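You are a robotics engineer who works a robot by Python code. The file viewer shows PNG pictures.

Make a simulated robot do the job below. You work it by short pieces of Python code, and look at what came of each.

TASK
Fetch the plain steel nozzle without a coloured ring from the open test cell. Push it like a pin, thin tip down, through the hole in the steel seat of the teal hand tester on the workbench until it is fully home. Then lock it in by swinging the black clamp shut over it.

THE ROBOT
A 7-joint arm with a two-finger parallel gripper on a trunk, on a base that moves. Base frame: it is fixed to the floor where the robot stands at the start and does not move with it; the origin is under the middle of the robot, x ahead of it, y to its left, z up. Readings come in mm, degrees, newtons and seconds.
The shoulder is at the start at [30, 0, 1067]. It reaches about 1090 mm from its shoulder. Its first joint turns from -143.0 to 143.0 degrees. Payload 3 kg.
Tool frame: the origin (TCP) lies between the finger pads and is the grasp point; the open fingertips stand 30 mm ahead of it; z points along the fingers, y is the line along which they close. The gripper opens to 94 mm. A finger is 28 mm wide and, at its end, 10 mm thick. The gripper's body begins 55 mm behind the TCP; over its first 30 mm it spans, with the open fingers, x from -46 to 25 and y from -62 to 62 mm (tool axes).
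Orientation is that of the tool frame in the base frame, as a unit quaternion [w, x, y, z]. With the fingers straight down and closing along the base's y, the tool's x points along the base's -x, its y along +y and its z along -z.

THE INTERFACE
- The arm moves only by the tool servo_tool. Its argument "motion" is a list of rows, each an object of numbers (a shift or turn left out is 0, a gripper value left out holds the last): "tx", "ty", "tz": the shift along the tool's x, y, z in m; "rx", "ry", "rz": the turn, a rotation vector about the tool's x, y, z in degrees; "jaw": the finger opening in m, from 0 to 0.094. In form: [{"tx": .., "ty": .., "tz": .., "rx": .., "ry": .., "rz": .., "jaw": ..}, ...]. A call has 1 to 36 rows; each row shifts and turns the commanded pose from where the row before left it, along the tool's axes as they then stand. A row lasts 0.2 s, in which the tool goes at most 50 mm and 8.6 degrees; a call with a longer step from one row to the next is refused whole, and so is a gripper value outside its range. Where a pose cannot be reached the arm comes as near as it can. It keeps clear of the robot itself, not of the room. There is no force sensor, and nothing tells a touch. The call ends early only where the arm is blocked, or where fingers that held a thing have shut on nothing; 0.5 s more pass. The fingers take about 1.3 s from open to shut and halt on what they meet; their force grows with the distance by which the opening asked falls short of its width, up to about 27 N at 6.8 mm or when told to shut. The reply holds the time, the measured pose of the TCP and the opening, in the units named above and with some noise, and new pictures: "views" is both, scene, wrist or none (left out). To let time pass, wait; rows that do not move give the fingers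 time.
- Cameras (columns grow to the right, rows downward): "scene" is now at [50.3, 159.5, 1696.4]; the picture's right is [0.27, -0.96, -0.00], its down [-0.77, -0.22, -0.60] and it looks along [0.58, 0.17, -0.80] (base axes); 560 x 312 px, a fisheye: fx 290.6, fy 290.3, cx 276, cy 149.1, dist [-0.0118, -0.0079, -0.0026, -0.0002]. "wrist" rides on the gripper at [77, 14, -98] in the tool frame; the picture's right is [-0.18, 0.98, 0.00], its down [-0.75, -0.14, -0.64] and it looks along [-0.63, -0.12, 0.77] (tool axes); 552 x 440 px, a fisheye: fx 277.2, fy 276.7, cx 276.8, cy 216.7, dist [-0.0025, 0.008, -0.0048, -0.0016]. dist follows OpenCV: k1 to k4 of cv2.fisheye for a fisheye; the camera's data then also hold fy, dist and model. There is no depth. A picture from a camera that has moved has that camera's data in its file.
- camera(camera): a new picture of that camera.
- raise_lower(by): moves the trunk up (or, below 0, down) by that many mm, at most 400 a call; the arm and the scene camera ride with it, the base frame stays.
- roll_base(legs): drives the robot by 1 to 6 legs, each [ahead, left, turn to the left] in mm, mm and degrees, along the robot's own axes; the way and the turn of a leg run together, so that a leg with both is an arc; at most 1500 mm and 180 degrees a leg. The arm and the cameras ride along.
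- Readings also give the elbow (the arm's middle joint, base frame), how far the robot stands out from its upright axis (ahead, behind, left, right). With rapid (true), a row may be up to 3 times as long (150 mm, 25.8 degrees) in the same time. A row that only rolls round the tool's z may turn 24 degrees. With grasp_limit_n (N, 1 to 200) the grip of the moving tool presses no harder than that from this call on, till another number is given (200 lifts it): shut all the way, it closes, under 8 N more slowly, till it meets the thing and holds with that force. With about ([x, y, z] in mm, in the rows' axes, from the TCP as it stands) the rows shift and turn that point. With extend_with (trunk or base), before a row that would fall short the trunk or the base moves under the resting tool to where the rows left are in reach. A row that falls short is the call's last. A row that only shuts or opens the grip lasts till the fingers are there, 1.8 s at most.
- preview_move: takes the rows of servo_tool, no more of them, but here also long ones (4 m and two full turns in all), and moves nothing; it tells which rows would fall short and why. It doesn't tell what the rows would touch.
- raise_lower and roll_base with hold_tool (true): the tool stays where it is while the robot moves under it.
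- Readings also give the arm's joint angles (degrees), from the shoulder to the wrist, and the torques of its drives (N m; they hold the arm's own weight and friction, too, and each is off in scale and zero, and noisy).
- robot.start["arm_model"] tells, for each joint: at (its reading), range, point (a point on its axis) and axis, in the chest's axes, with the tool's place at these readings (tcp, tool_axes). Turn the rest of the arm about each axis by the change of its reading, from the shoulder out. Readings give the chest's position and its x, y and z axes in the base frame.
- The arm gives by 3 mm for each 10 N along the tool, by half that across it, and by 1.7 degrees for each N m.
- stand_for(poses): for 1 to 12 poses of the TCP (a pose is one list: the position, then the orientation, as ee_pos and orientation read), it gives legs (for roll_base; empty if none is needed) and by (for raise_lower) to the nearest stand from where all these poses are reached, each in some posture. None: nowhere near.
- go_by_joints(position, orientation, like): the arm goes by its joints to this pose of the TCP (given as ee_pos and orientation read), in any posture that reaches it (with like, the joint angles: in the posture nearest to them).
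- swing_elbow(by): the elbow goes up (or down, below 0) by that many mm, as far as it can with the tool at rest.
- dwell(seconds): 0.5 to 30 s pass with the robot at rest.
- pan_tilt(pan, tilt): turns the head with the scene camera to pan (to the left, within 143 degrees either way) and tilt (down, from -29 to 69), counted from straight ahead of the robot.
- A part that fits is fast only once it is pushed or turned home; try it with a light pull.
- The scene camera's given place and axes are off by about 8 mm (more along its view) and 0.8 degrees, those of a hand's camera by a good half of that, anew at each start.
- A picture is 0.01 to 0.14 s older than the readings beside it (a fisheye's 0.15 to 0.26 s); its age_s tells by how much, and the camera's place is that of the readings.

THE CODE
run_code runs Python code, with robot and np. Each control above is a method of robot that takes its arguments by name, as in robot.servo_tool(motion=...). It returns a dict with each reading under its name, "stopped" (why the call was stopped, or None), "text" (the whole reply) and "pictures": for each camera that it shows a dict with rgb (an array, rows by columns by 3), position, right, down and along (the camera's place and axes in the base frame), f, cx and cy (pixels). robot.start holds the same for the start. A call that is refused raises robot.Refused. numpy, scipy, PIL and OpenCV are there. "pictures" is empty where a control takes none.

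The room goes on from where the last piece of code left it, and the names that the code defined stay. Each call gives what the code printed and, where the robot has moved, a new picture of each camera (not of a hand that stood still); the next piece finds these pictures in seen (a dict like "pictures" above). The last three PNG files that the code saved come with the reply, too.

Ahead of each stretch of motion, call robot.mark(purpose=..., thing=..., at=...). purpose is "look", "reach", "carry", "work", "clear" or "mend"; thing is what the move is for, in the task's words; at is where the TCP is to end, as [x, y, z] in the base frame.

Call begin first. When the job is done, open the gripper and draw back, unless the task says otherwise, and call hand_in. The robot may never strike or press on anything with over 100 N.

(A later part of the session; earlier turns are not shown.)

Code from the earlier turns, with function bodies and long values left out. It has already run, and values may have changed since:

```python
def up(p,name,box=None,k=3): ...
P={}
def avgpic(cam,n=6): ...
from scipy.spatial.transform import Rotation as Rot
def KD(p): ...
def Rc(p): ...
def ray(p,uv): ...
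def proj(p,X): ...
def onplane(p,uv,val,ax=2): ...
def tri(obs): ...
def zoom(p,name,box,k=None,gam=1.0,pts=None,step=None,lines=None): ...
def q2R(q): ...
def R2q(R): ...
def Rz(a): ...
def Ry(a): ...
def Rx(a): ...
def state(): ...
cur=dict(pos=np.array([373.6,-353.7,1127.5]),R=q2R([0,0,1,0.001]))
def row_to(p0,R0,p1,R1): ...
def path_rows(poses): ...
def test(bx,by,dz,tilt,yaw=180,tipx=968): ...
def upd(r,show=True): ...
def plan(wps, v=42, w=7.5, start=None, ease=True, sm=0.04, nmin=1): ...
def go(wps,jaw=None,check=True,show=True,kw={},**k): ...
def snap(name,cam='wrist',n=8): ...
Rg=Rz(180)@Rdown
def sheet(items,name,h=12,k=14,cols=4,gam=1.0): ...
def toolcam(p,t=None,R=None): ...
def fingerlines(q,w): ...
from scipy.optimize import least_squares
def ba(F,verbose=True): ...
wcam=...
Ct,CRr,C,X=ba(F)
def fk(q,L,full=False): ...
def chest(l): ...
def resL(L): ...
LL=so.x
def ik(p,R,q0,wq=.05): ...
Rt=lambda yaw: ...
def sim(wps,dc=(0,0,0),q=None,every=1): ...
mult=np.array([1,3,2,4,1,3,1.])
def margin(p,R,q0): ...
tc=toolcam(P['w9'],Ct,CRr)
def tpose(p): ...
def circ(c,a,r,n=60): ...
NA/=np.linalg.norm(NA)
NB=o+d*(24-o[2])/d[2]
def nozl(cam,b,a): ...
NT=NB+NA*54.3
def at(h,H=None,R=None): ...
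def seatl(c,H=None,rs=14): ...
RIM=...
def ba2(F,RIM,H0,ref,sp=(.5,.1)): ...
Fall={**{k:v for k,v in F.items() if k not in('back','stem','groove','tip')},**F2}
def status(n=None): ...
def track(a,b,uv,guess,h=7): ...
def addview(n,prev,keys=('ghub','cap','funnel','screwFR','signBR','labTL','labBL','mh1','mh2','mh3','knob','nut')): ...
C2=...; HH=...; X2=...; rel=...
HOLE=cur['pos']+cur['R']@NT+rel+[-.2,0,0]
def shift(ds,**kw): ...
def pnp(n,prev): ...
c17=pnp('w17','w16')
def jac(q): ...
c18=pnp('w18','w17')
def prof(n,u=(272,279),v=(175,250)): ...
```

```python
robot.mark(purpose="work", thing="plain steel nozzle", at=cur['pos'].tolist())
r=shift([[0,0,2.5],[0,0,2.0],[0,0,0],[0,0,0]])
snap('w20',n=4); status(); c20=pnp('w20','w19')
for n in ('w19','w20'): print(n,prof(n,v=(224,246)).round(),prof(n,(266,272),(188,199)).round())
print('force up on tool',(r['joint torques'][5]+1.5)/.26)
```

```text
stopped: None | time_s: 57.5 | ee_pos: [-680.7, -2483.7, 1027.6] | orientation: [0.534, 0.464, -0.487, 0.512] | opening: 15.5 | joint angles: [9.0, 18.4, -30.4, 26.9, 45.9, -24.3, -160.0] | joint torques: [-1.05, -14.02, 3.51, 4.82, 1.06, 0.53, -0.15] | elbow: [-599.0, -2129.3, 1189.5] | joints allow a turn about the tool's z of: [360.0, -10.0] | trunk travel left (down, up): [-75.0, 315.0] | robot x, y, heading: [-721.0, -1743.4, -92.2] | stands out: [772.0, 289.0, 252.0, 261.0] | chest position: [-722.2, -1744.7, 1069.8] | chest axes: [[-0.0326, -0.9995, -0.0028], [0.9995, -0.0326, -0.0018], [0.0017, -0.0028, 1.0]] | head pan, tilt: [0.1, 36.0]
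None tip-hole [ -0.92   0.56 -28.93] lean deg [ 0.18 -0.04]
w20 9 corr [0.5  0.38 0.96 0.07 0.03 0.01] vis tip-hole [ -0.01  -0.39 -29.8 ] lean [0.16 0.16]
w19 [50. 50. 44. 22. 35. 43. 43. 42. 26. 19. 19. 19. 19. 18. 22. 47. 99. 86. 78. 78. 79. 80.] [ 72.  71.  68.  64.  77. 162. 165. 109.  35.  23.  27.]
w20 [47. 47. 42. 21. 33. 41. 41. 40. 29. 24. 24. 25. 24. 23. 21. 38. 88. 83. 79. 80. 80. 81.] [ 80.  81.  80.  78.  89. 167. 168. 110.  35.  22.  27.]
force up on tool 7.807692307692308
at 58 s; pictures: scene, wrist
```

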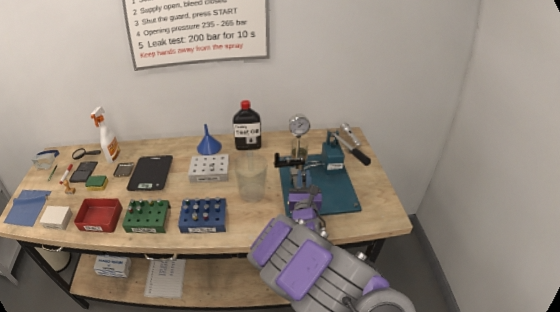

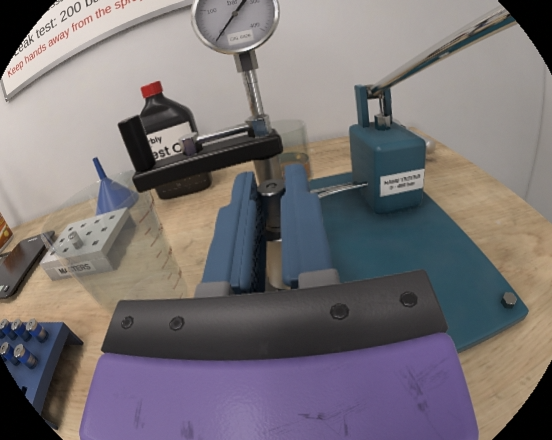

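```python
r=shift([[0,0,1.7],[0,0,0],[0,0,0]])
snap('w21',n=4); status(); c21=pnp('w21','w20')
for n in ('w20','w21'): print(n,prof(n,v=(224,246)).round(),prof(n,(266,272),(188,199)).round())
print('force up on tool',(r['joint torques'][5]+1.5)/.26)
zoom(P['w21'],'a.png',(100,95,310,215),gam=.6,pts=proj(c21,np.array([X2['knob'],X2['nut'],X2['piv']])))
```

```text
stopped: None | time_s: 58.2 | ee_pos: [-681.2, -2483.2, 1027.1] | orientation: [0.533, 0.465, -0.488, 0.511] | opening: 15.5 | joint angles: [8.9, 18.3, -30.4, 27.0, 45.7, -24.2, -159.6] | joint torques: [-0.34, -19.33, 4.41, 3.27, 1.39, -1.13, -0.24] | elbow: [-598.0, -2129.1, 1187.9] | joints allow a turn about the tool's z of: [360.0, -10.0] | trunk travel left (down, up): [-75.0, 315.0] | robot x, y, heading: [-720.9, -1743.4, -92.2] | stands out: [772.0, 288.0, 252.0, 261.0] | chest position: [-722.1, -1745.2, 1069.8] | chest axes: [[-0.0325, -0.9995, -0.0032], [0.9995, -0.0325, -0.0019], [0.0018, -0.0032, 1.0]] | head pan, tilt: [0.1, 36.0]
None tip-hole [ -1.41   1.24 -29.53] lean deg [0.18 0.19]
w21 9 corr [-0.51 -0.75  0.59  0.08  0.05 -0.07] vis tip-hole [ -0.07  -0.46 -28.94] lean [0.22 0.29]
w20 [47. 47. 42. 21. 33. 41. 41. 40. 29. 24. 24. 25. 24. 23. 21. 38. 88. 83. 79. 80. 80. 81.] [ 80.  81.  80.  78.  89. 167. 168. 110.  35.  22.  27.]
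w21 [47. 47. 43. 22. 36. 45. 45. 44. 28. 19. 16. 15. 15. 15. 14. 13. 16. 51. 69. 75. 82. 82.] [ 79.  79.  77.  74.  85. 165. 167. 110.  36.  23.  27.]
force up on tool 1.4230769230769234
a.png u=99.5+X/7, v=94.5+Y/7
at 58 s; pictures: scene, wrist, a.png
```

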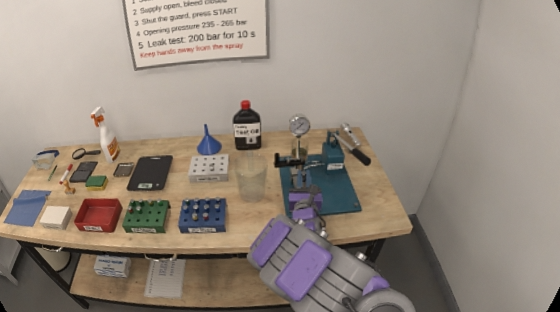

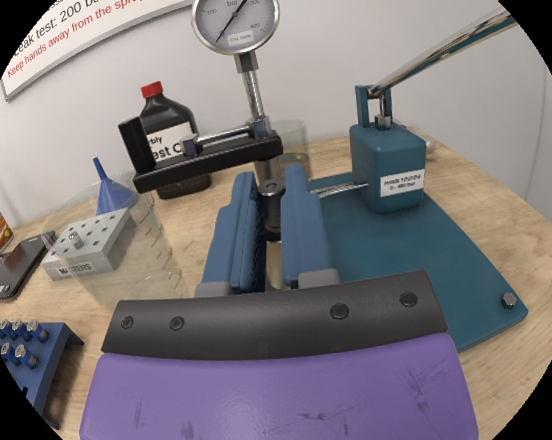

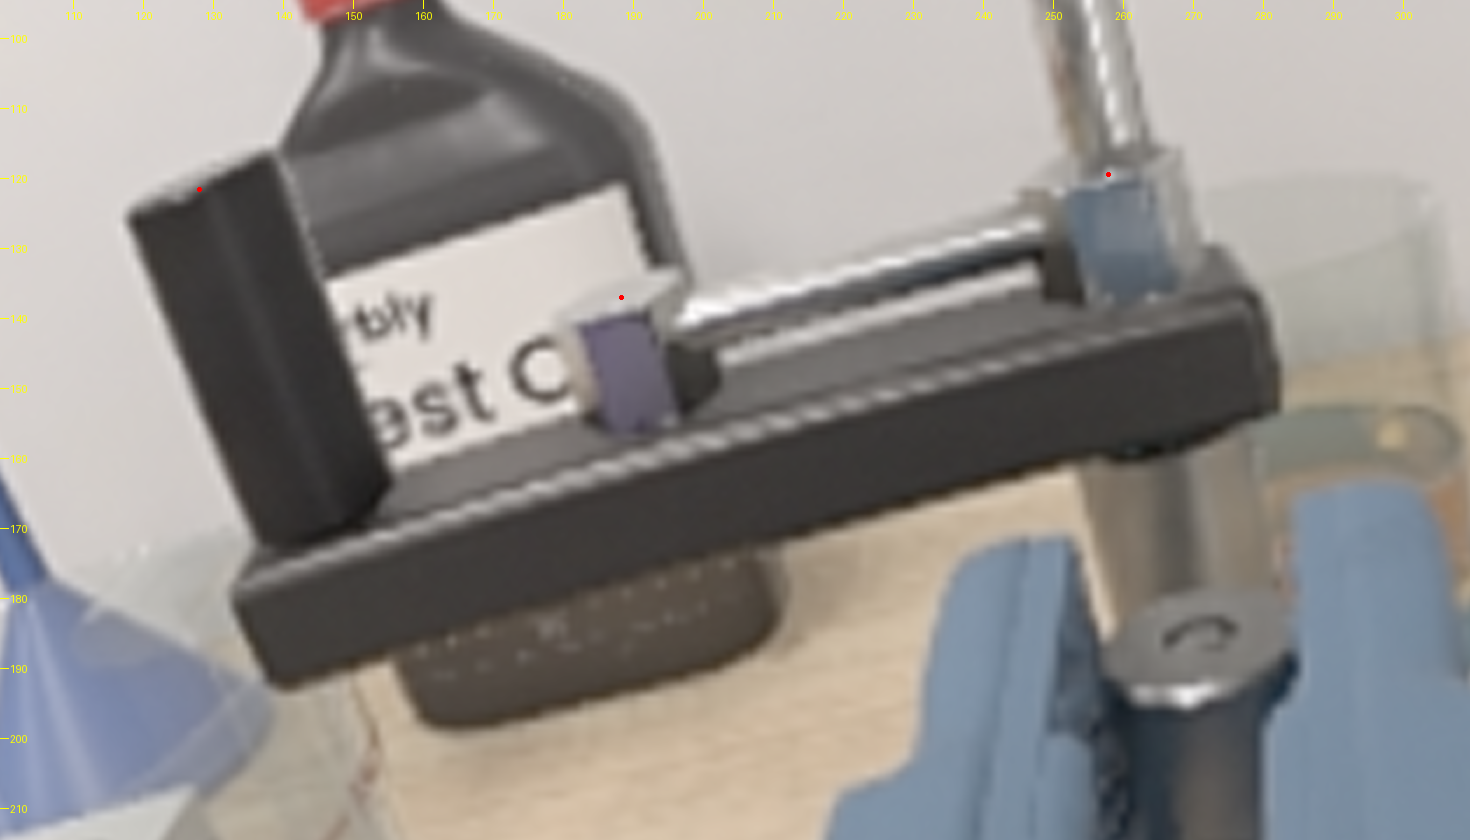

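```python
robot.mark(purpose="work", thing="plain steel nozzle", at=cur['pos'].tolist())
up_=[3,6,8,7,4,2]; dn=[2,3,5,6,6,5,4,2.5,1.5]
print(sum(up_),sum(dn))
r=shift([[0,0,z] for z in up_]+[[0,0,0]]+[[0,0,-z] for z in dn]+[[0,0,0],[0,0,0]])
snap('w22',n=4); status(); c22=pnp('w22','w20')
for n in ('w19','w22'): print(n,prof(n,v=(224,246)).round(),prof(n,(266,272),(188,199)).round())
print('force up on tool',(r['joint torques'][5]+1.5)/.26)
zoom(P['w22'],'a.png',(235,165,325,290),gam=.6)
```

```text
30 35.0
stopped: None | time_s: 61.9 | ee_pos: [-680.9, -2484.0, 1025.7] | orientation: [0.536, 0.462, -0.486, 0.512] | opening: 15.5 | joint angles: [9.2, 18.6, -30.2, 26.8, 45.8, -24.5, -160.6] | joint torques: [-0.12, 3.12, 2.11, 11.14, 0.1, 6.91, -0.16] | elbow: [-598.0, -2128.8, 1186.8] | joints allow a turn about the tool's z of: [360.0, -10.0] | trunk travel left (down, up): [-75.0, 315.0] | robot x, y, heading: [-720.9, -1743.4, -92.2] | stands out: [773.0, 289.0, 252.0, 261.0] | chest position: [-721.6, -1743.5, 1071.3] | chest axes: [[-0.0325, -0.9995, -0.0015], [0.9995, -0.0325, -0.0016], [0.0016, -0.0015, 1.0]] | head pan, tilt: [0.1, 36.0]
None tip-hole [ -1.23   0.03 -30.72] lean deg [ 0.12 -0.33]
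w22 9 corr [-1.27  0.46  2.44  0.06  0.1  -0.17] vis tip-hole [ -0.3   -0.82 -29.75] lean [ 0.07 -0.24]
w19 [50. 50. 44. 22. 35. 43. 43. 42. 26. 19. 19. 19. 19. 18. 22. 47. 99. 86. 78. 78. 79. 80.] [ 72.  71.  68.  64.  77. 162. 165. 109.  35.  23.  27.]
w22 [49. 49. 43. 21. 34. 42. 42. 42. 25. 19. 19. 19. 19. 18. 16. 31. 72. 74. 75. 77. 78. 78.] [ 78.  78.  75.  72.  82. 163. 167. 111.  35.  22.  25.]
force up on tool 32.34615384615385
a.png u=234.5+X/8, v=164.5+Y/8
at 62 s; pictures: scene, wrist, a.png
```

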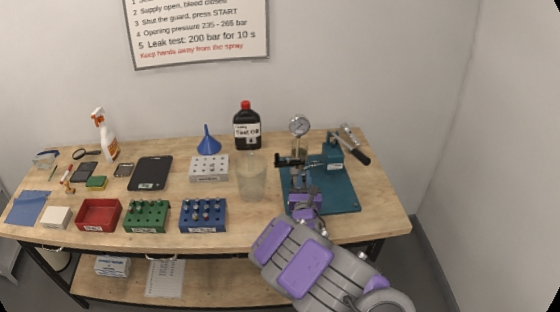

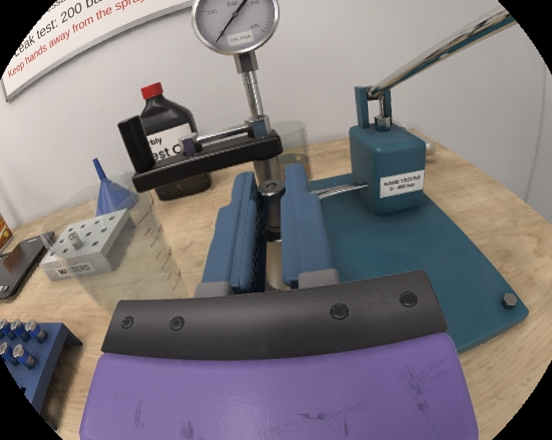

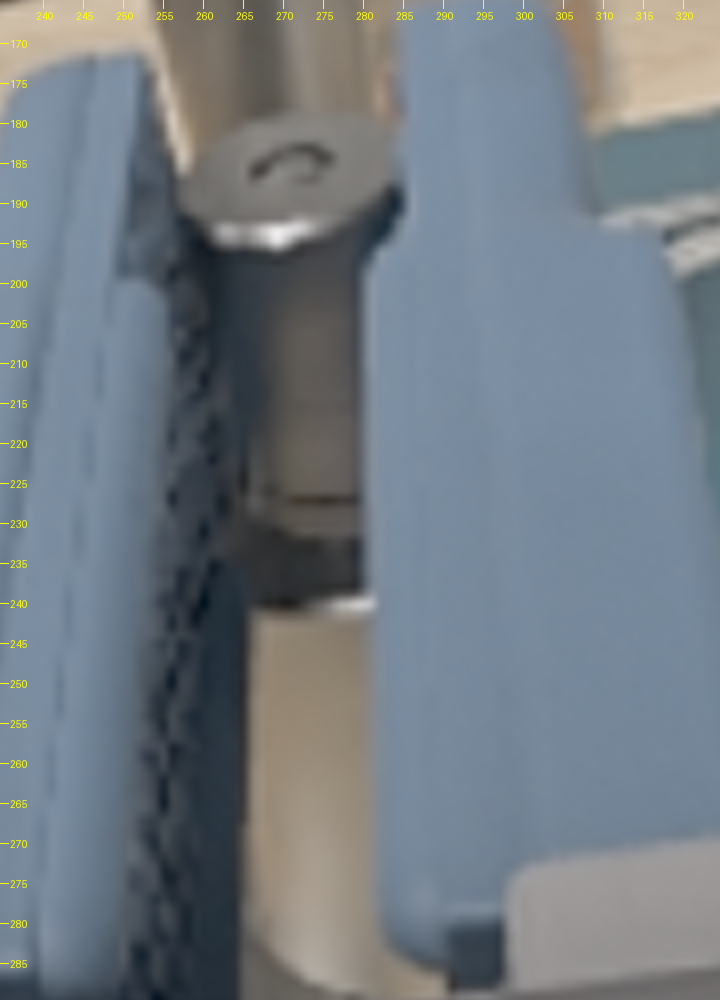

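```python
KN,e=tri([(C2['w12'],(162,149.7)),(C2['w15'],(150.1,171.5)),(c21,(128,120.3))]);print('knob',KN,e)
PV,e=tri([(C2['w12'],(209.7,149.6)),(C2['w14'],(350,187.8)),(C2['w15'],(270.5,171.2)),(c21,(256.8,118.7))]);print('piv',PV,e)
NU,e=tri([(C2['w12'],(185,155.5)),(C2['w15'],(207,186.5)),(c21,(187.5,136.3))]);print('nut',NU,e)
ang=lambda p:np.degrees(np.arctan2(p[1]-PV[1],p[0]-PV[0])); rad=lambda p:np.hypot(*(p-PV)[:2])
print([(round(ang(p_),1),round(rad(p_),1)) for p_ in (KN,NU,HH[:3])])
print('knob dia',np.linalg.norm(KN-c21['position'])*np.arccos(ray(c21,(117.3,125.5))[1]@ray(c21,(139,115.7))[1]))
print('arm top/bottom front edge',onplane(c21,(200,157.5),NU[1]+9,1),onplane(c21,(203,174),NU[1]+9,1),'nozzle top',HH[2]-29.8+54.3)
a0=ang(KN); a1=ang(HH[:3]); RK=rad(KN); OFF=np.array([.5,-.6,1.])
def Rk(yaw,pitch): return Rz(yaw)@Ry(-90+pitch)@Rg
def kpose(a,y0,y1,pitch,zk=1077,dz=14):
    R=Rk(y0+(y1-y0)*(a-a0)/(a1-a0),pitch)
    k=np.array([PV[0]+RK*np.cos(np.radians(a)),PV[1]+RK*np.sin(np.radians(a)),zk])+OFF
    return k-R[:,2]*dz,R
for y0,y1,pitch in [(-95,-80,10),(-105,-80,15),(-115,-80,20)]:
    p0,R0=kpose(a0,y0,y1,pitch)
    W=[(cur['pos']+[3,30,12],cur['R']),(p0-R0[:,2]*45,R0),(p0,R0)]
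    arc=[kpose(a,y0,y1,pitch) for a in np.linspace(a0,a1,7)[1:]]
    print(y0,y1,pitch,robot.preview_move(motion=path_rows(plan(W,v=22,w=5)+arc))['text'][:200])
    sim(W+arc[1::2])
```

```text
knob [ -600.53 -2538.8   1084.75] [array([ 0.1, -0.2]), array([0.1, 0. ]), array([-0.3,  0.6])]
piv [ -679.22 -2550.47  1060.89] [array([ 0.1, -1. ]), array([0. , 0.5]), array([-0.7,  0.7]), array([0.4, 1.1])]
nut [ -635.05 -2543.08  1062.39] [array([-0.2, -0.1]), array([0. , 0.2]), array([0.4, 0.2])]
[(np.float64(8.4), np.float64(79.5)), (np.float64(9.5), np.float64(44.8)), (np.float64(94.2), np.float64(44.1))]
knob dia 15.282452943815533
arm top/bottom front edge [ -641.48 -2534.08  1049.65] [ -639.91 -2534.08  1038.49] nozzle top 1033.780823551027
-95 -80 10 would fall short: row 9, 10 (row 9: joint 7 at its end (1 is at the shoulder); short by 17.0 mm and 0.0 degrees; another posture of the arm reaches the last pose; with extend_with the robot looks for 
[ -678. -2454.  1038.] [   4.   18.  -31.   29.   49.  -25. -154.] 0.0 elbow [ -570. -2106.  1191.] zmin 1018.0
[ -595. -2482.  1088.] [  -3.   14.  -26.   26.   47.  -13. -170.] 0.1 elbow [ -538. -2088.  1288.] zmin 1088.0
[ -599. -2526.  1080.] [  11.   15.  -32.   21.   52.  -11. -172.] 9.2 elbow [ -566. -2111.  1263.] zmin 1081.0
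[ -615. -2489.  1080.] [   8.   13.  -34.   25.   38.  -12. -152.] 0.1 elbow [ -557. -2086.  1263.] zmin 1080.0
[ -647. -2465.  1080.] [   8.   12.  -34.   28.   23.  -17. -136.] 0.0 elbow [ -572. -2079.  1262.] zmin 1080.0
[ -687. -2458.  1080.] [  15.   12.  -35.   29.   12.  -20. -130.] 0.0 elbow [ -609. -2089.  1262.] zmin 1080.0
-105 -80 15 would fall short: row 7, 8, 9, 10, 11 (row 7: joint 7 at its end (1 is at the shoulder); short by 21.0 mm and 4.0 degrees; another posture of the arm reaches the last pose; with extend_with the robot 
[ -678. -2454.  1038.] [   4.   18.  -31.   29.   49.  -25. -154.] 0.0 elbow [ -570. -2106.  1191.] zmin 1018.0
[ -585. -2484.  1093.] [   5.   12.  -35.   23.   67.   -7. -172.] 28.3 elbow [ -525. -2061.  1278.] zmin 1093.0
[ -597. -2526.  1082.] [  10.   14.  -32.   22.   57.   -8. -172.] 40.4 elbow [ -559. -2101.  1277.] zmin 1082.0
[ -614. -2490.  1082.] [   8.   12.  -34.   23.   53.   -8. -167.] 0.0 elbow [ -546. -2082.  1276.] zmin 1082.0
[ -646. -2465.  1082.] [   5.   12.  -30.   28.   19.  -14. -140.] 0.1 elbow [ -571. -2081.  1290.] zmin 1082.0
[ -687. -2458.  1082.] [  13.   11.  -29.   29.    1.  -19. -133.] 0.0 elbow [ -622. -2096.  1294.] zmin 1082.0
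-115 -80 20 would fall short: row 6, 7, 8, 9, 10, 11, 12 (row 6: joint 7 at its end (1 is at the shoulder); short by 11.0 mm and 3.0 degrees; another posture of the arm reaches the last pose; with extend_with the
[ -678. -2454.  1038.] [   4.   18.  -31.   29.   49.  -25. -154.] 0.0 elbow [ -570. -2106.  1191.] zmin 1018.0
[ -577. -2489.  1098.] [   5.   11.  -34.   23.   70.   -5. -172.] 65.0 elbow [ -525. -2058.  1293.] zmin 1096.0
[ -594. -2527.  1083.] [   8.   13.  -31.   22.   62.   -7. -172.] 72.3 elbow [ -556. -2096.  1289.] zmin 1081.0
[ -612. -2490.  1083.] [  11.   11.  -36.   22.   64.   -5. -172.] 17.4 elbow [ -545. -2074.  1283.] zmin 1083.0
[ -645. -2465.  1083.] [   3.   11.  -26.   27.   18.  -10. -145.] 0.1 elbow [ -574. -2084.  1314.] zmin 1083.0
[ -687. -2459.  1083.] [  11.   11.  -24.   29.   -9.  -16. -136.] 0.1 elbow [ -640. -2101.  1325.] zmin 1083.0
at 62 s; pictures: scene, wrist
```

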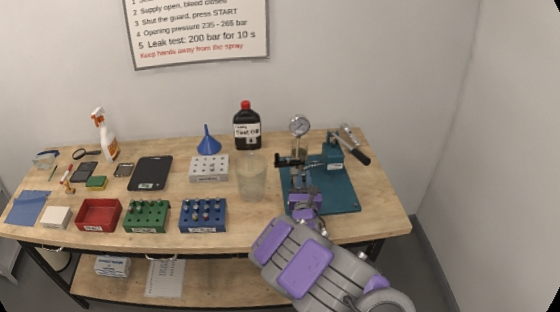

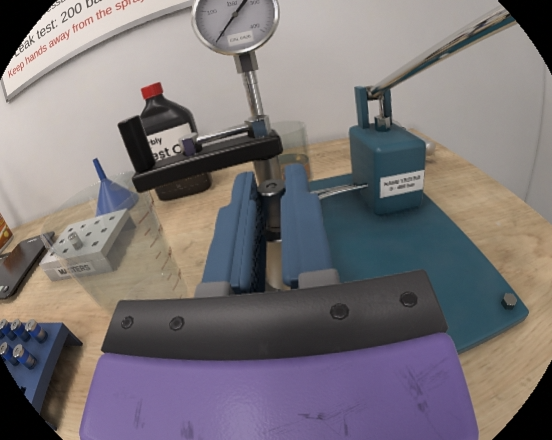

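```python
for y0,y1,pitch in [(-93,-75,0),(-90,-75,0),(-90,-75,5),(-87,-75,0),(-87,-75,5),(-84,-72,3)]:
    p0,R0=kpose(a0,y0,y1,pitch,zk=1074,dz=15)
    W=[(cur['pos']+[3,30,12],cur['R']),(p0-R0[:,2]*45,R0),(p0,R0)]
    arc=[kpose(a,y0,y1,pitch,zk=1074,dz=15) for a in np.linspace(a0,a1,7)[1:]]
    print(y0,y1,pitch,robot.preview_move(motion=path_rows(plan(W,v=22,w=5)+arc))['text'][:200])
    c,A=chest(cur['r']); print(margin(A.T@(p0-c),A.T@R0,np.array(cur['r']['joint angles'])))
o,d=ray(tc,(263,235)); print('lower rail end',o+d*(-13-o[0])/d[0]); o,d=ray(tc,(253,199.5)); print('upper rail end',o+d*(14-o[0])/d[0])
```

```text
-93 -75 0 would fall short: row 9, 10 (row 9: joint 7 at its end (1 is at the shoulder); short by 5.0 mm and 0.0 degrees; another posture of the arm reaches the last pose; with extend_with the robot looks for a
(np.float64(-3.0), array([   7.,   17.,  -29.,   22.,   51.,  -17., -175.]), True)
-90 -75 0 every row is in reach
(np.float64(2.0), array([  11.,   17.,  -32.,   22.,   48.,  -17., -170.]), True)
-90 -75 5 every row is in reach
(np.float64(4.0), array([  14.,   15.,  -34.,   22.,   48.,  -14., -168.]), True)
-87 -75 0 every row is in reach
(np.float64(7.0), array([  13.,   16.,  -33.,   22.,   42.,  -17., -165.]), True)
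-87 -75 5 every row is in reach
(np.float64(9.0), array([  12.,   15.,  -32.,   23.,   38.,  -15., -163.]), True)
-84 -72 3 every row is in reach
(np.float64(12.0), array([  12.,   16.,  -30.,   23.,   32.,  -17., -160.]), True)
lower rail end [-13.    -7.84   7.87]
upper rail end [14.   -6.28  2.53]
at 62 s; pictures: scene, wrist
```

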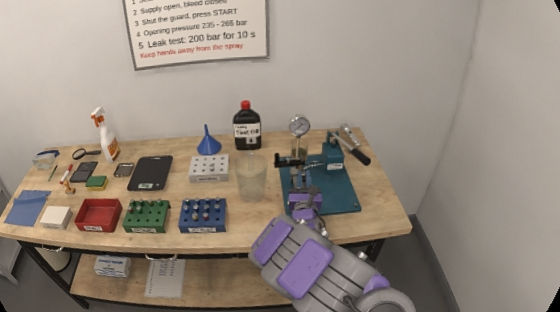

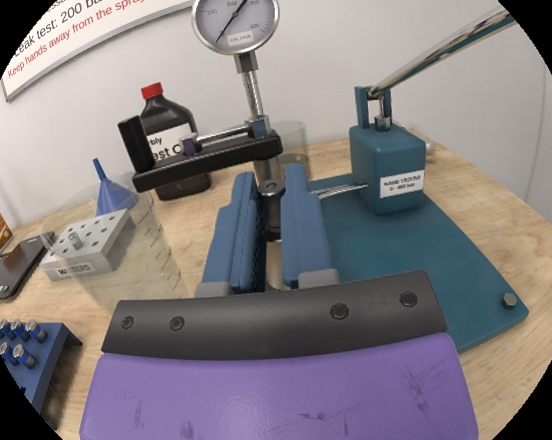

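```python
KP=dict(y0=-87,y1=-75,pitch=0,zk=1077,dz=15)
p0,R0=kpose(a0,**KP)
robot.mark(purpose="clear", thing="plain steel nozzle", at=(cur['pos']+[2,30,10]).tolist())
t=cur['R'].T@np.array([0,0,3.5])/1000
upd(robot.servo_tool(motion=[dict(tx=float(t[0]),ty=float(t[1]),tz=float(t[2])),{'jaw':.036}]))
snap('w23',n=4)
robot.mark(purpose="reach", thing="black clamp", at=p0.tolist())
r=go([(cur['pos']+[2,32,10],cur['R']),(p0-R0[:,2]*62+[-8,0,-2],R0),(p0-R0[:,2]*40,R0)],v=22,w=5)
snap('w24',n=4); c24=wcam(P['w24'])
zoom(P['w23'],'a.png',(225,165,335,275),gam=.7)
u=proj(c24,HH[:3]); zoom(P['w24'],'b.png',(u[0]-55,u[1]-70,u[0]+45,u[1]+30),gam=.7)
zoom(P['w24'],'c.png',(205,120,345,260),gam=.7,pts=proj(c24,np.array([KN,NU])))
```

```text
stopped: None | time_s: 62.7 | ee_pos: [-681.4, -2484.2, 1026.5] | orientation: [0.535, 0.464, -0.485, 0.513] | opening: 36.4 | joint angles: [8.9, 18.5, -30.3, 27.0, 45.9, -24.5, -160.3] | joint torques: [-1.18, -17.38, 3.05, -0.81, 0.57, -1.05, -0.09] | elbow: [-598.5, -2127.5, 1184.9] | joints allow a turn about the tool's z of: [360.0, -10.0] | trunk travel left (down, up): [-75.0, 315.0] | robot x, y, heading: [-721.0, -1743.4, -92.2] | stands out: [772.0, 289.0, 252.0, 261.0] | chest position: [-721.8, -1745.0, 1070.6] | chest axes: [[-0.0326, -0.9995, -0.0026], [0.9995, -0.0326, -0.0013], [0.0013, -0.0027, 1.0]] | head pan, tilt: [0.1, 36.0]
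stopped: None | time_s: 64.8 | ee_pos: [-600.4, -2484.6, 1079.8] | orientation: [0.489, 0.513, -0.489, 0.509] | opening: 36.4 | joint angles: [1.8, 14.9, -30.0, 26.9, 41.0, -19.1, -157.7] | joint torques: [-0.65, -17.63, -0.04, -3.66, 0.82, -0.33, -0.08] | elbow: [-553.8, -2096.3, 1241.0] | joints allow a turn about the tool's z of: [360.0, -10.0] | trunk travel left (down, up): [-75.0, 315.0] | robot x, y, heading: [-720.9, -1743.4, -92.2] | stands out: [770.0, 289.0, 259.0, 261.0] | chest position: [-721.3, -1744.8, 1070.6] | chest axes: [[-0.0324, -0.9995, -0.0023], [0.9995, -0.0324, -0.0018], [0.0017, -0.0024, 1.0]] | head pan, tilt: [0.1, 36.0]
a.png u=224.5+X/9, v=164.5+Y/9
b.png u=352.5+X/10, v=191.5+Y/10
c.png u=204.5+X/7, v=119.5+Y/7
at 65 s; pictures: scene, wrist, a.png, b.png, c.png
```

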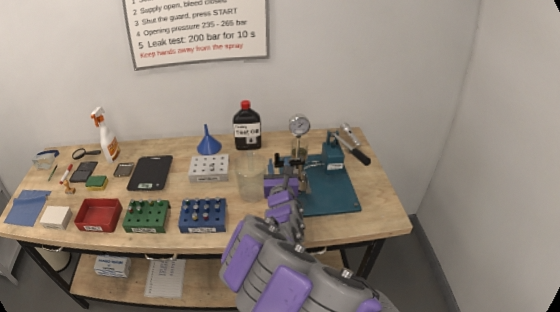

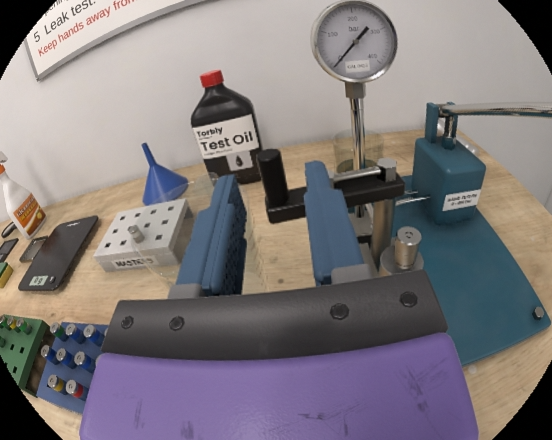

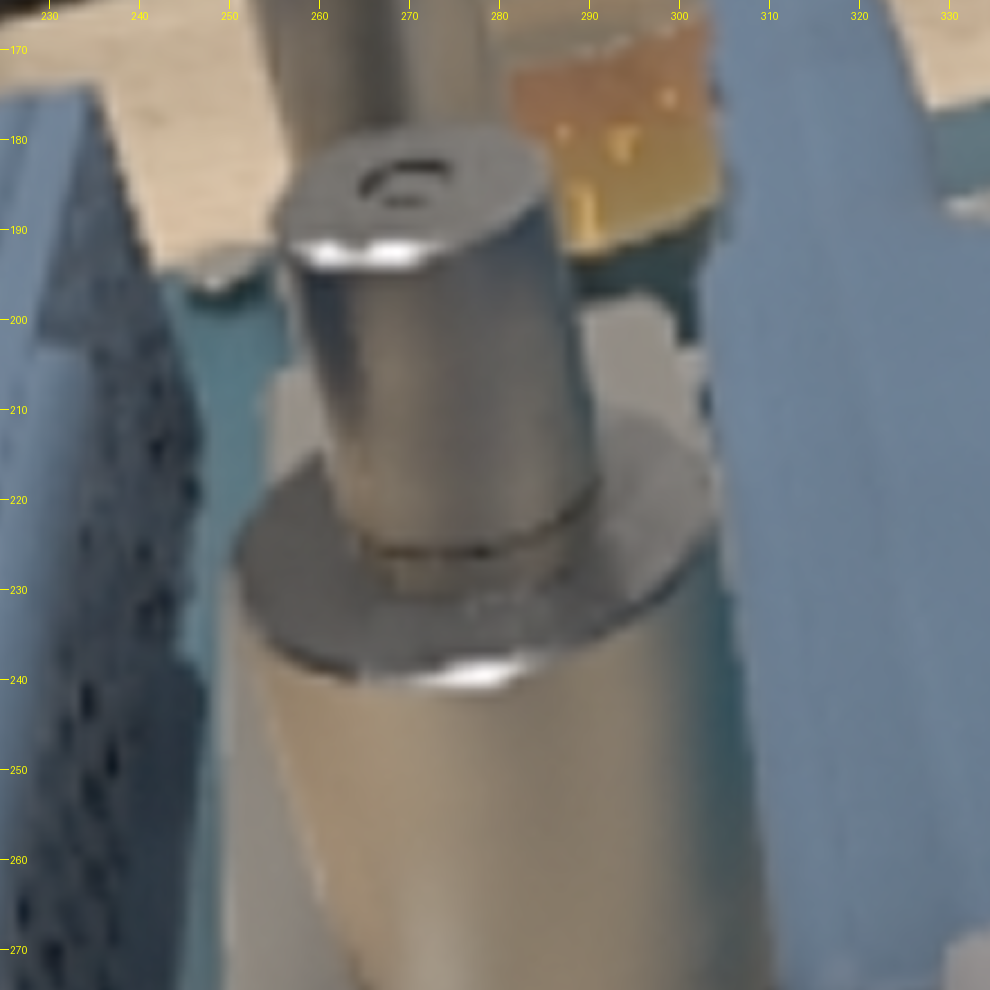

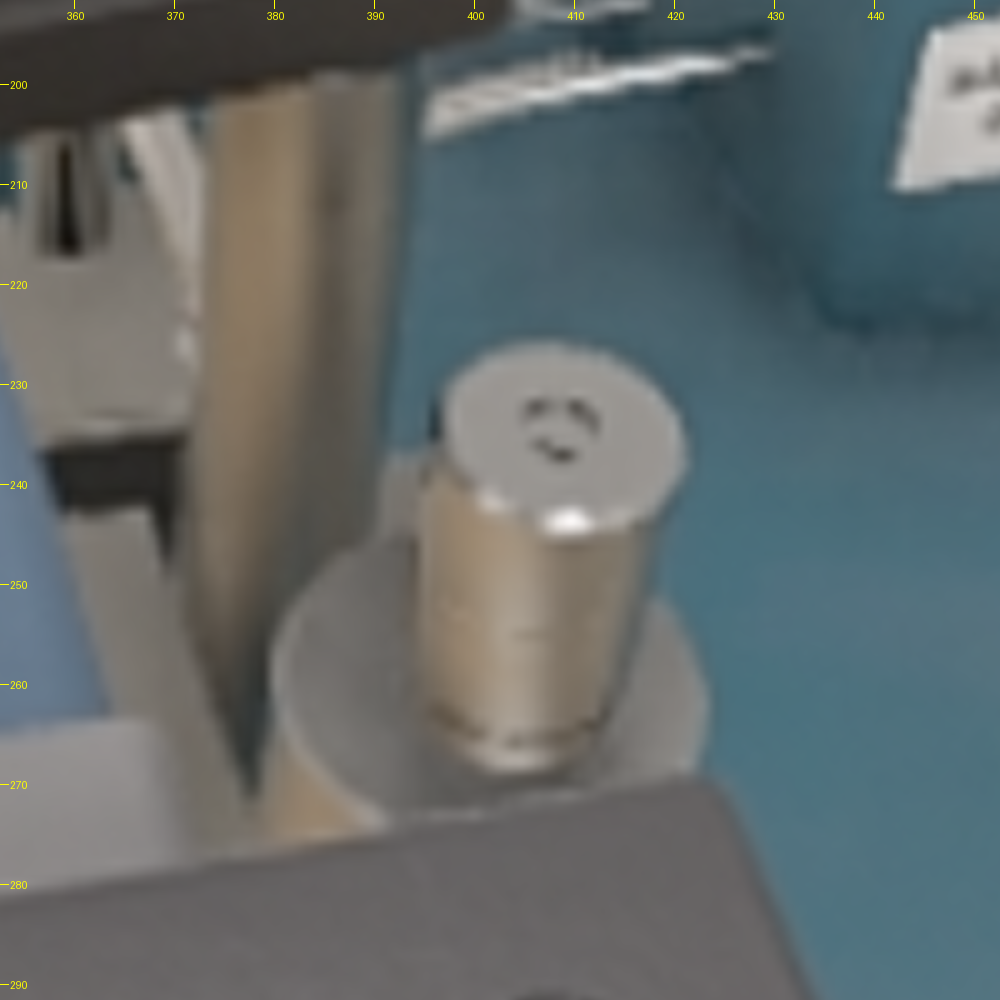

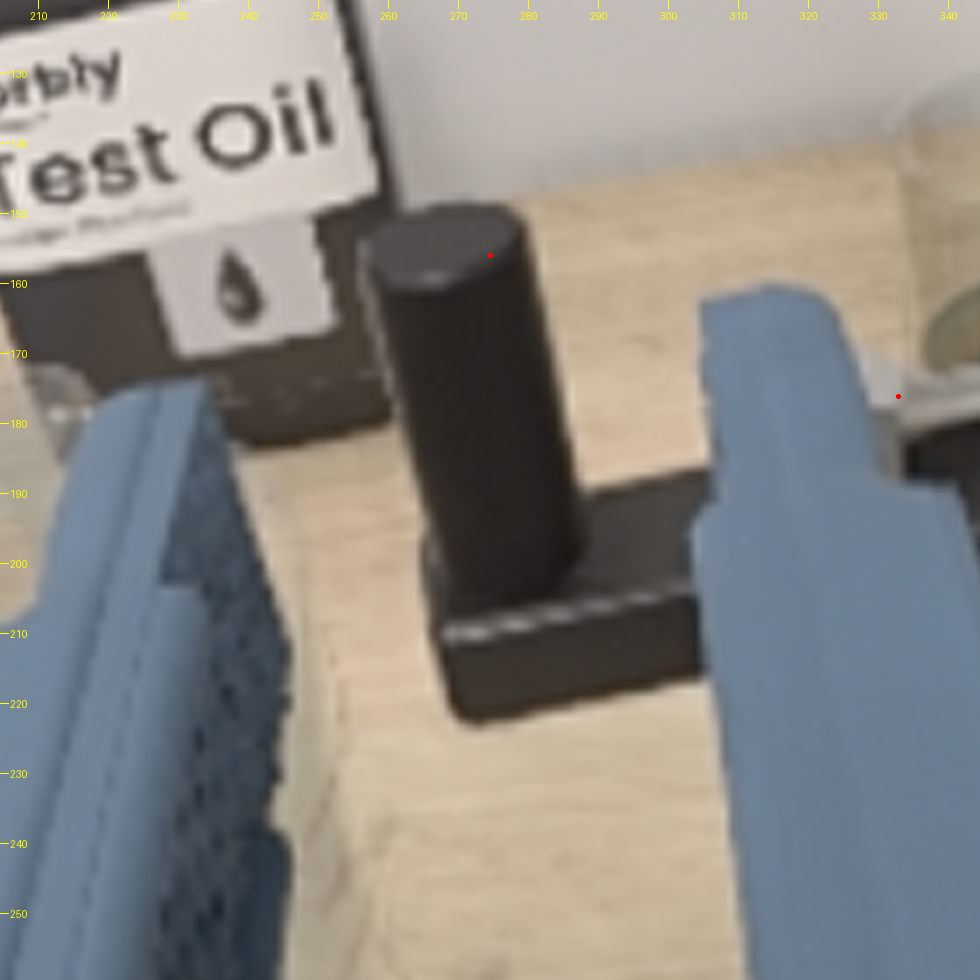

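```python
Fall['ghub']['w24']=(355,41.5);Fall['cap']['w24']=(211.5,78);Fall['funnel']['w24']=(144.5,143.5);Fall['labTL']['w24']=(445.4,194.5);Fall['labBL']['w24']=(441.5,210.6);Fall['screwFR']['w24']=(538,312);Fall['signBL']['w24']=(39.5,79)
sheet([('w24',Fall[k]['w24']) for k in Fall if 'w24' in Fall[k]]+[('w24',(386.5,161.5))]+[('w24',proj(c24,X2[k])) for k in ('mh1','mh2','mh3')],'a.png',h=12,k=10,cols=4,gam=.8)
print([proj(c24,X2[k]) for k in ('mh1','mh2','mh3')],tpose(P['w24'])[0])
```

```text
[array([173.31, 208.44]), array([161.34, 237.56]), array([109.37, 245.46])] [ -600.92 -2484.63  1077.19]
at 65 s; pictures: a.png
```

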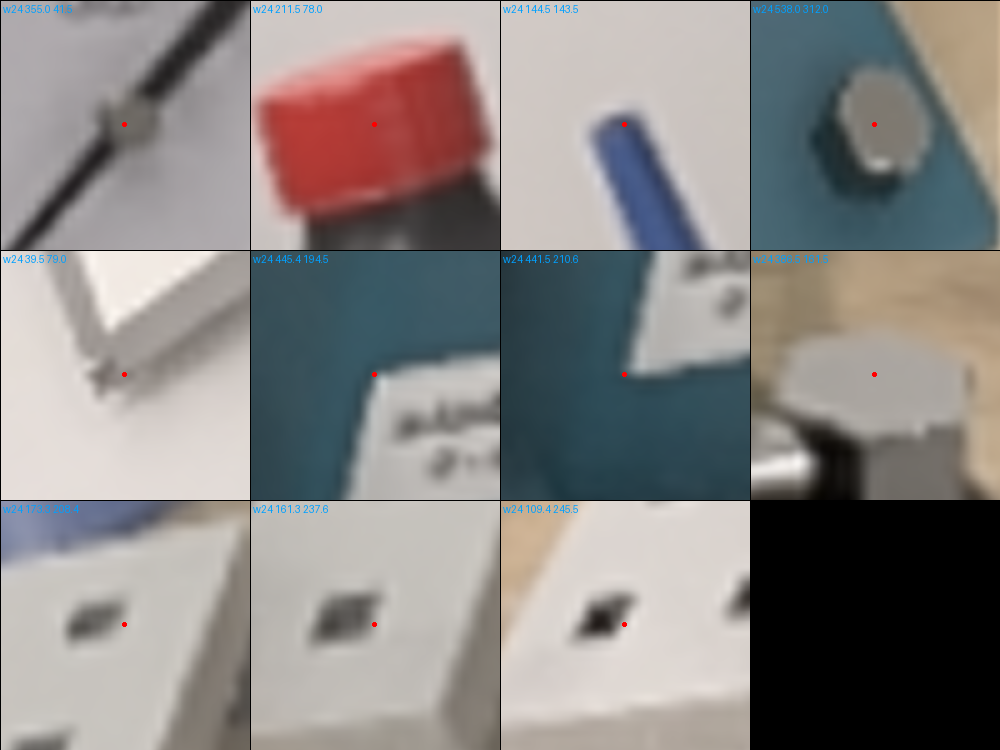

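```python
for k,v in dict(ghub=(355.4,41.2),cap=(211.6,78.4),funnel=(143.7,143.4),screwFR=(539.1,311.5),signBL=(37.5,79.2),labTL=(445.4,194.4),labBL=(441.9,210.8),mh1=(170.4,208.2),mh2=(158.3,236.9),mh3=(107.1,244.8),piv=(386.4,162.2),knob=(268.4,154.6)).items(): Fall[k]['w24']=v
Fall['knob']['w21']=(128,120.3);Fall['piv']['w21']=(256.8,118.7);Fall['nut']['w21']=(187.5,136.3)
keep=('w4','w5','w6','w11','w12','w14','w15','w16','w21','w24')
Fs={k:{a:b for a,b in v.items() if a in keep} for k,v in Fall.items()}
RIM['w24']=[(379.7,259),(382,252.5),(387,248),(392,245.5),(381,265),(385.5,271),(420,253),(423.5,261),(422.5,267)]
rel,X3,H3,C3=ba2(Fs,RIM,HH[:3],'w21',(1.,.2))
print(X3['knob'],X3['piv'],X3['nut'],H3)
KN,PV,NU=X3['knob'],X3['piv'],X3['nut']; print([(round(ang(p_),1),round(rad(p_),1)) for p_ in (KN,NU,H3[:3])])
print('nozzle top',onplane(C3['w24'],(408.7,235.2),H3[1],1))
```

```text
d [ 5.22  3.32 -0.54 -0.03  0.36 -0.02 13.38  0.67] hole [ -681.31 -2508.5   1008.1     15.97] rms 0.5809478573100412 3.131095434188609
pose corr {'w11': [-0.34, -0.09, -0.11, 0.03, 0.06, -0.14], 'w12': [-0.62, -0.0, 0.05, 0.03, 0.01, 0.03], 'w14': [2.98, 0.65, 0.02, -0.07, 0.02, 0.06], 'w15': [0.31, -0.49, -0.21, 0.07, -0.0, -0.0], 'w16': [0.7, -0.7, 1.13, -0.05, -0.01, 0.02], 'w21': [-0.43, -0.42, -0.06, -0.04, -0.11, 0.11], 'w24': [-2.49, 1.01, -0.4, -0.02, -0.01, -0.17], 'w4': [-0.02, -0.55, 0.0, 0.03, -0.05, -0.01], 'w5': [0.37, 0.12, -0.2, 0.03, -0.01, -0.05], 'w6': [-0.1, 0.25, 0.05, -0.14, 0.07, 0.03]}
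hole - tip [ 0.73 -1.43 28.33] sd [0.37 1.   0.75]
[ -599.52 -2540.38  1084.66] [ -678.39 -2554.87  1060.06] [ -632.95 -2547.32  1061.15] [ -681.31 -2508.5   1008.1     15.97]
[(np.float64(10.4), np.float64(80.2)), (np.float64(9.4), np.float64(46.1)), (np.float64(93.6), np.float64(46.5))]
nozzle top [ -682.48 -2508.5   1032.78]
at 65 s; pictures: none, as the robot has not moved
```

```python
KN=np.array([-599.8,-2539.8,1084.7]); PV=np.array([-679.2,-2552,1061.]); ST=np.array([-682.3,-2506.9,1009.])
a0=ang(KN);a1=ang(ST);RK=rad(KN);print(a0,a1,RK)
p0,R0=kpose(a0,**KP)
robot.mark(purpose="reach", thing="black clamp", at=p0.tolist())
rows=path_rows(plan([(p0,R0)],v=16))+[{'jaw':0}]
t=robot.preview_move(motion=rows)['text'];print(t)
if t.startswith('every'):
    upd(robot.servo_tool(motion=rows,grasp_limit_n=14))
    snap('w25',n=4)
    zoom(P['w25'],'a.png',(205,140,345,280),gam=.6,pts=proj(wcam(P['w25']),KN))
```

```text
8.735316951400653 93.93210599651687 80.33181188047492
every row is in reach
stopped: None | time_s: 67.3 | ee_pos: [-598.6, -2524.5, 1079.0] | orientation: [0.486, 0.514, -0.485, 0.515] | opening: 15.8 | joint angles: [8.6, 16.4, -29.1, 23.4, 38.3, -17.9, -165.3] | joint torques: [2.23, -18.87, 8.91, 3.52, 1.6, -0.58, -0.24] | elbow: [-582.9, -2127.6, 1237.8] | joints allow a turn about the tool's z of: [360.0, 0.0] | trunk travel left (down, up): [-75.0, 315.0] | robot x, y, heading: [-720.9, -1743.4, -92.2] | stands out: [811.0, 288.0, 252.0, 261.0] | chest position: [-719.8, -1745.6, 1070.1] | chest axes: [[-0.0324, -0.9995, -0.0026], [0.9995, -0.0324, -0.0027], [0.0027, -0.0027, 1.0]] | head pan, tilt: [0.1, 36.0]
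a.png u=204.5+X/7, v=139.5+Y/7
at 67 s; pictures: scene, wrist, a.png
```

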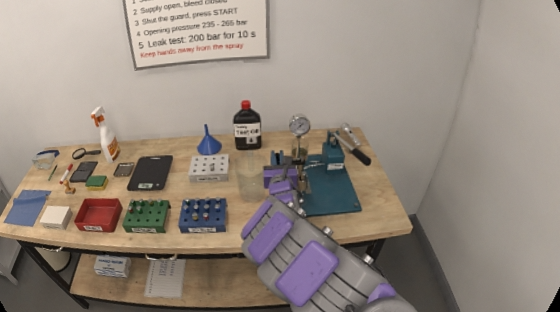

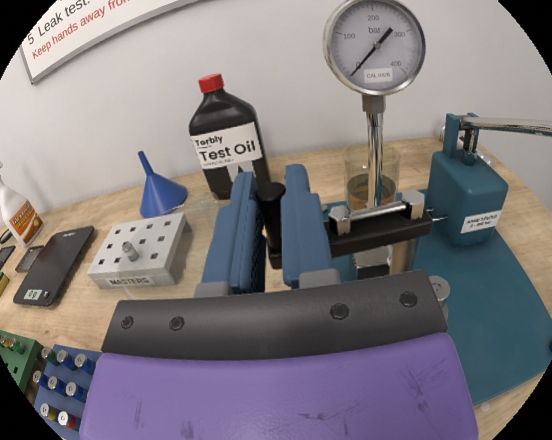

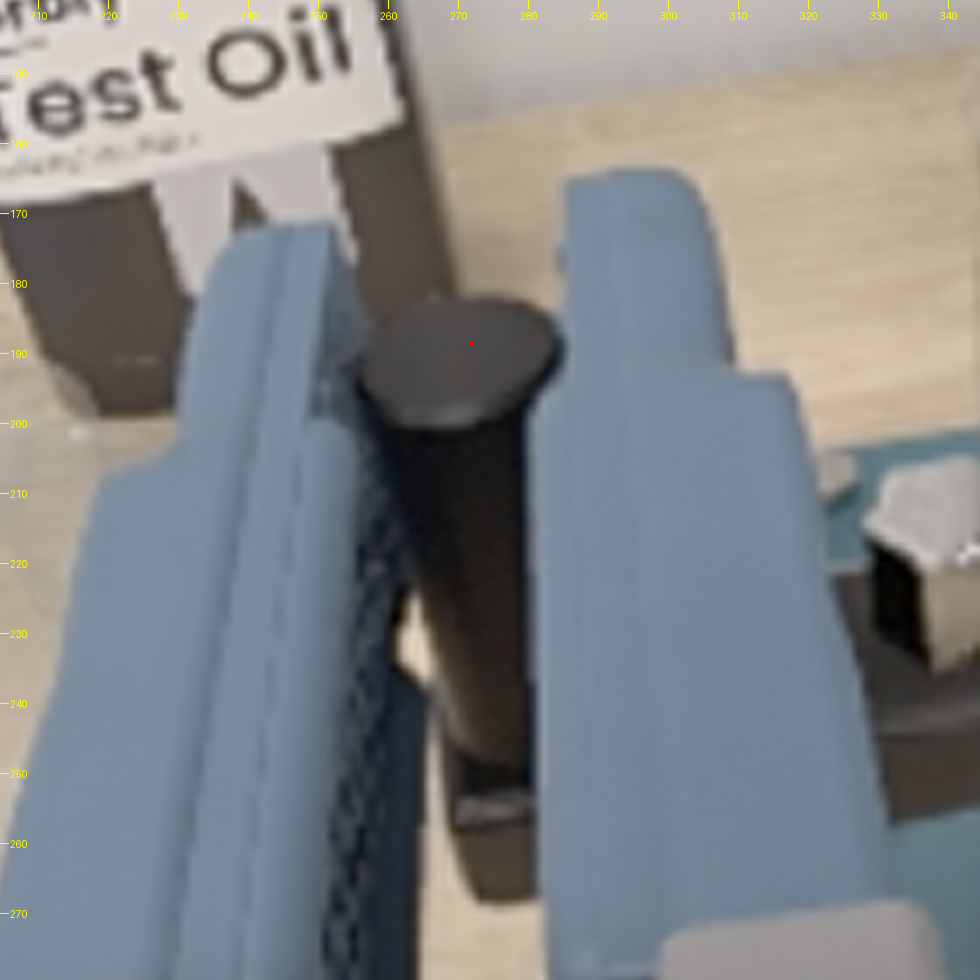

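```python
def kp2(a):
    p,R=kpose(a,**KP); return p+np.array([2.0,0,0])*np.cos(np.radians(a-a0)),R
angs=a0+np.cumsum([2,4,6,7,7,7,7,7,7,7,6,5,4,2.5])
print(angs)
rows=path_rows([(p0,R0)]+[kp2(a) for a in angs])+[{'tx':0}]
t=robot.preview_move(motion=rows)['text'];print(t)
robot.mark(purpose="work", thing="black clamp", at=kp2(a1)[0].tolist())
if t.startswith('every'):
    upd(robot.servo_tool(motion=rows)); print(kp2(angs[-1])[0])
    snap('w26',n=4); c26=wcam(P['w26'])
    arcp=lambda a,r,z:np.array([PV[0]+r*np.cos(np.radians(a)),PV[1]+r*np.sin(np.radians(a)),z])
    zoom(P['w26'],'a.png',(205,130,365,290),gam=.6,pts=proj(c26,np.array([arcp(angs[-1],RK,1084.7),arcp(angs[-1],45,1061.5),PV])))
    P['s10']=avgpic('scene',4); u=proj(P['s10'],ST); zoom(P['s10'],'b.png',(u[0]-45,u[1]-55,u[0]+55,u[1]+25),gam=.7)
```

```text
[10.74 14.74 20.74 27.74 34.74 41.74 48.74 55.74 62.74 69.74 75.74 80.74 84.74 87.24]
every row is in reach
stopped: None | time_s: 70.9 | ee_pos: [-681.0, -2454.8, 1077.5] | orientation: [0.437, 0.554, -0.434, 0.56] | opening: 15.6 | joint angles: [10.8, 14.1, -28.3, 30.7, 15.4, -26.8, -142.9] | joint torques: [-2.07, -13.85, 3.02, -0.96, 0.98, 0.08, -0.12] | elbow: [-632.6, -2114.1, 1246.6] | joints allow a turn about the tool's z of: [360.0, -30.0] | trunk travel left (down, up): [-75.0, 315.0] | robot x, y, heading: [-720.9, -1743.4, -92.2] | stands out: [746.0, 290.0, 252.0, 261.0] | chest position: [-722.2, -1742.9, 1070.5] | chest axes: [[-0.0326, -0.9995, -0.0016], [0.9995, -0.0326, -0.001], [0.0009, -0.0016, 1.0]] | head pan, tilt: [0.1, 36.0]
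[ -678.07 -2457.81  1078.  ]
a.png u=204.5+X/6, v=129.5+Y/6
b.png u=253.5+X/12, v=124.5+Y/12
at 71 s; pictures: scene, wrist, a.png, b.png
```

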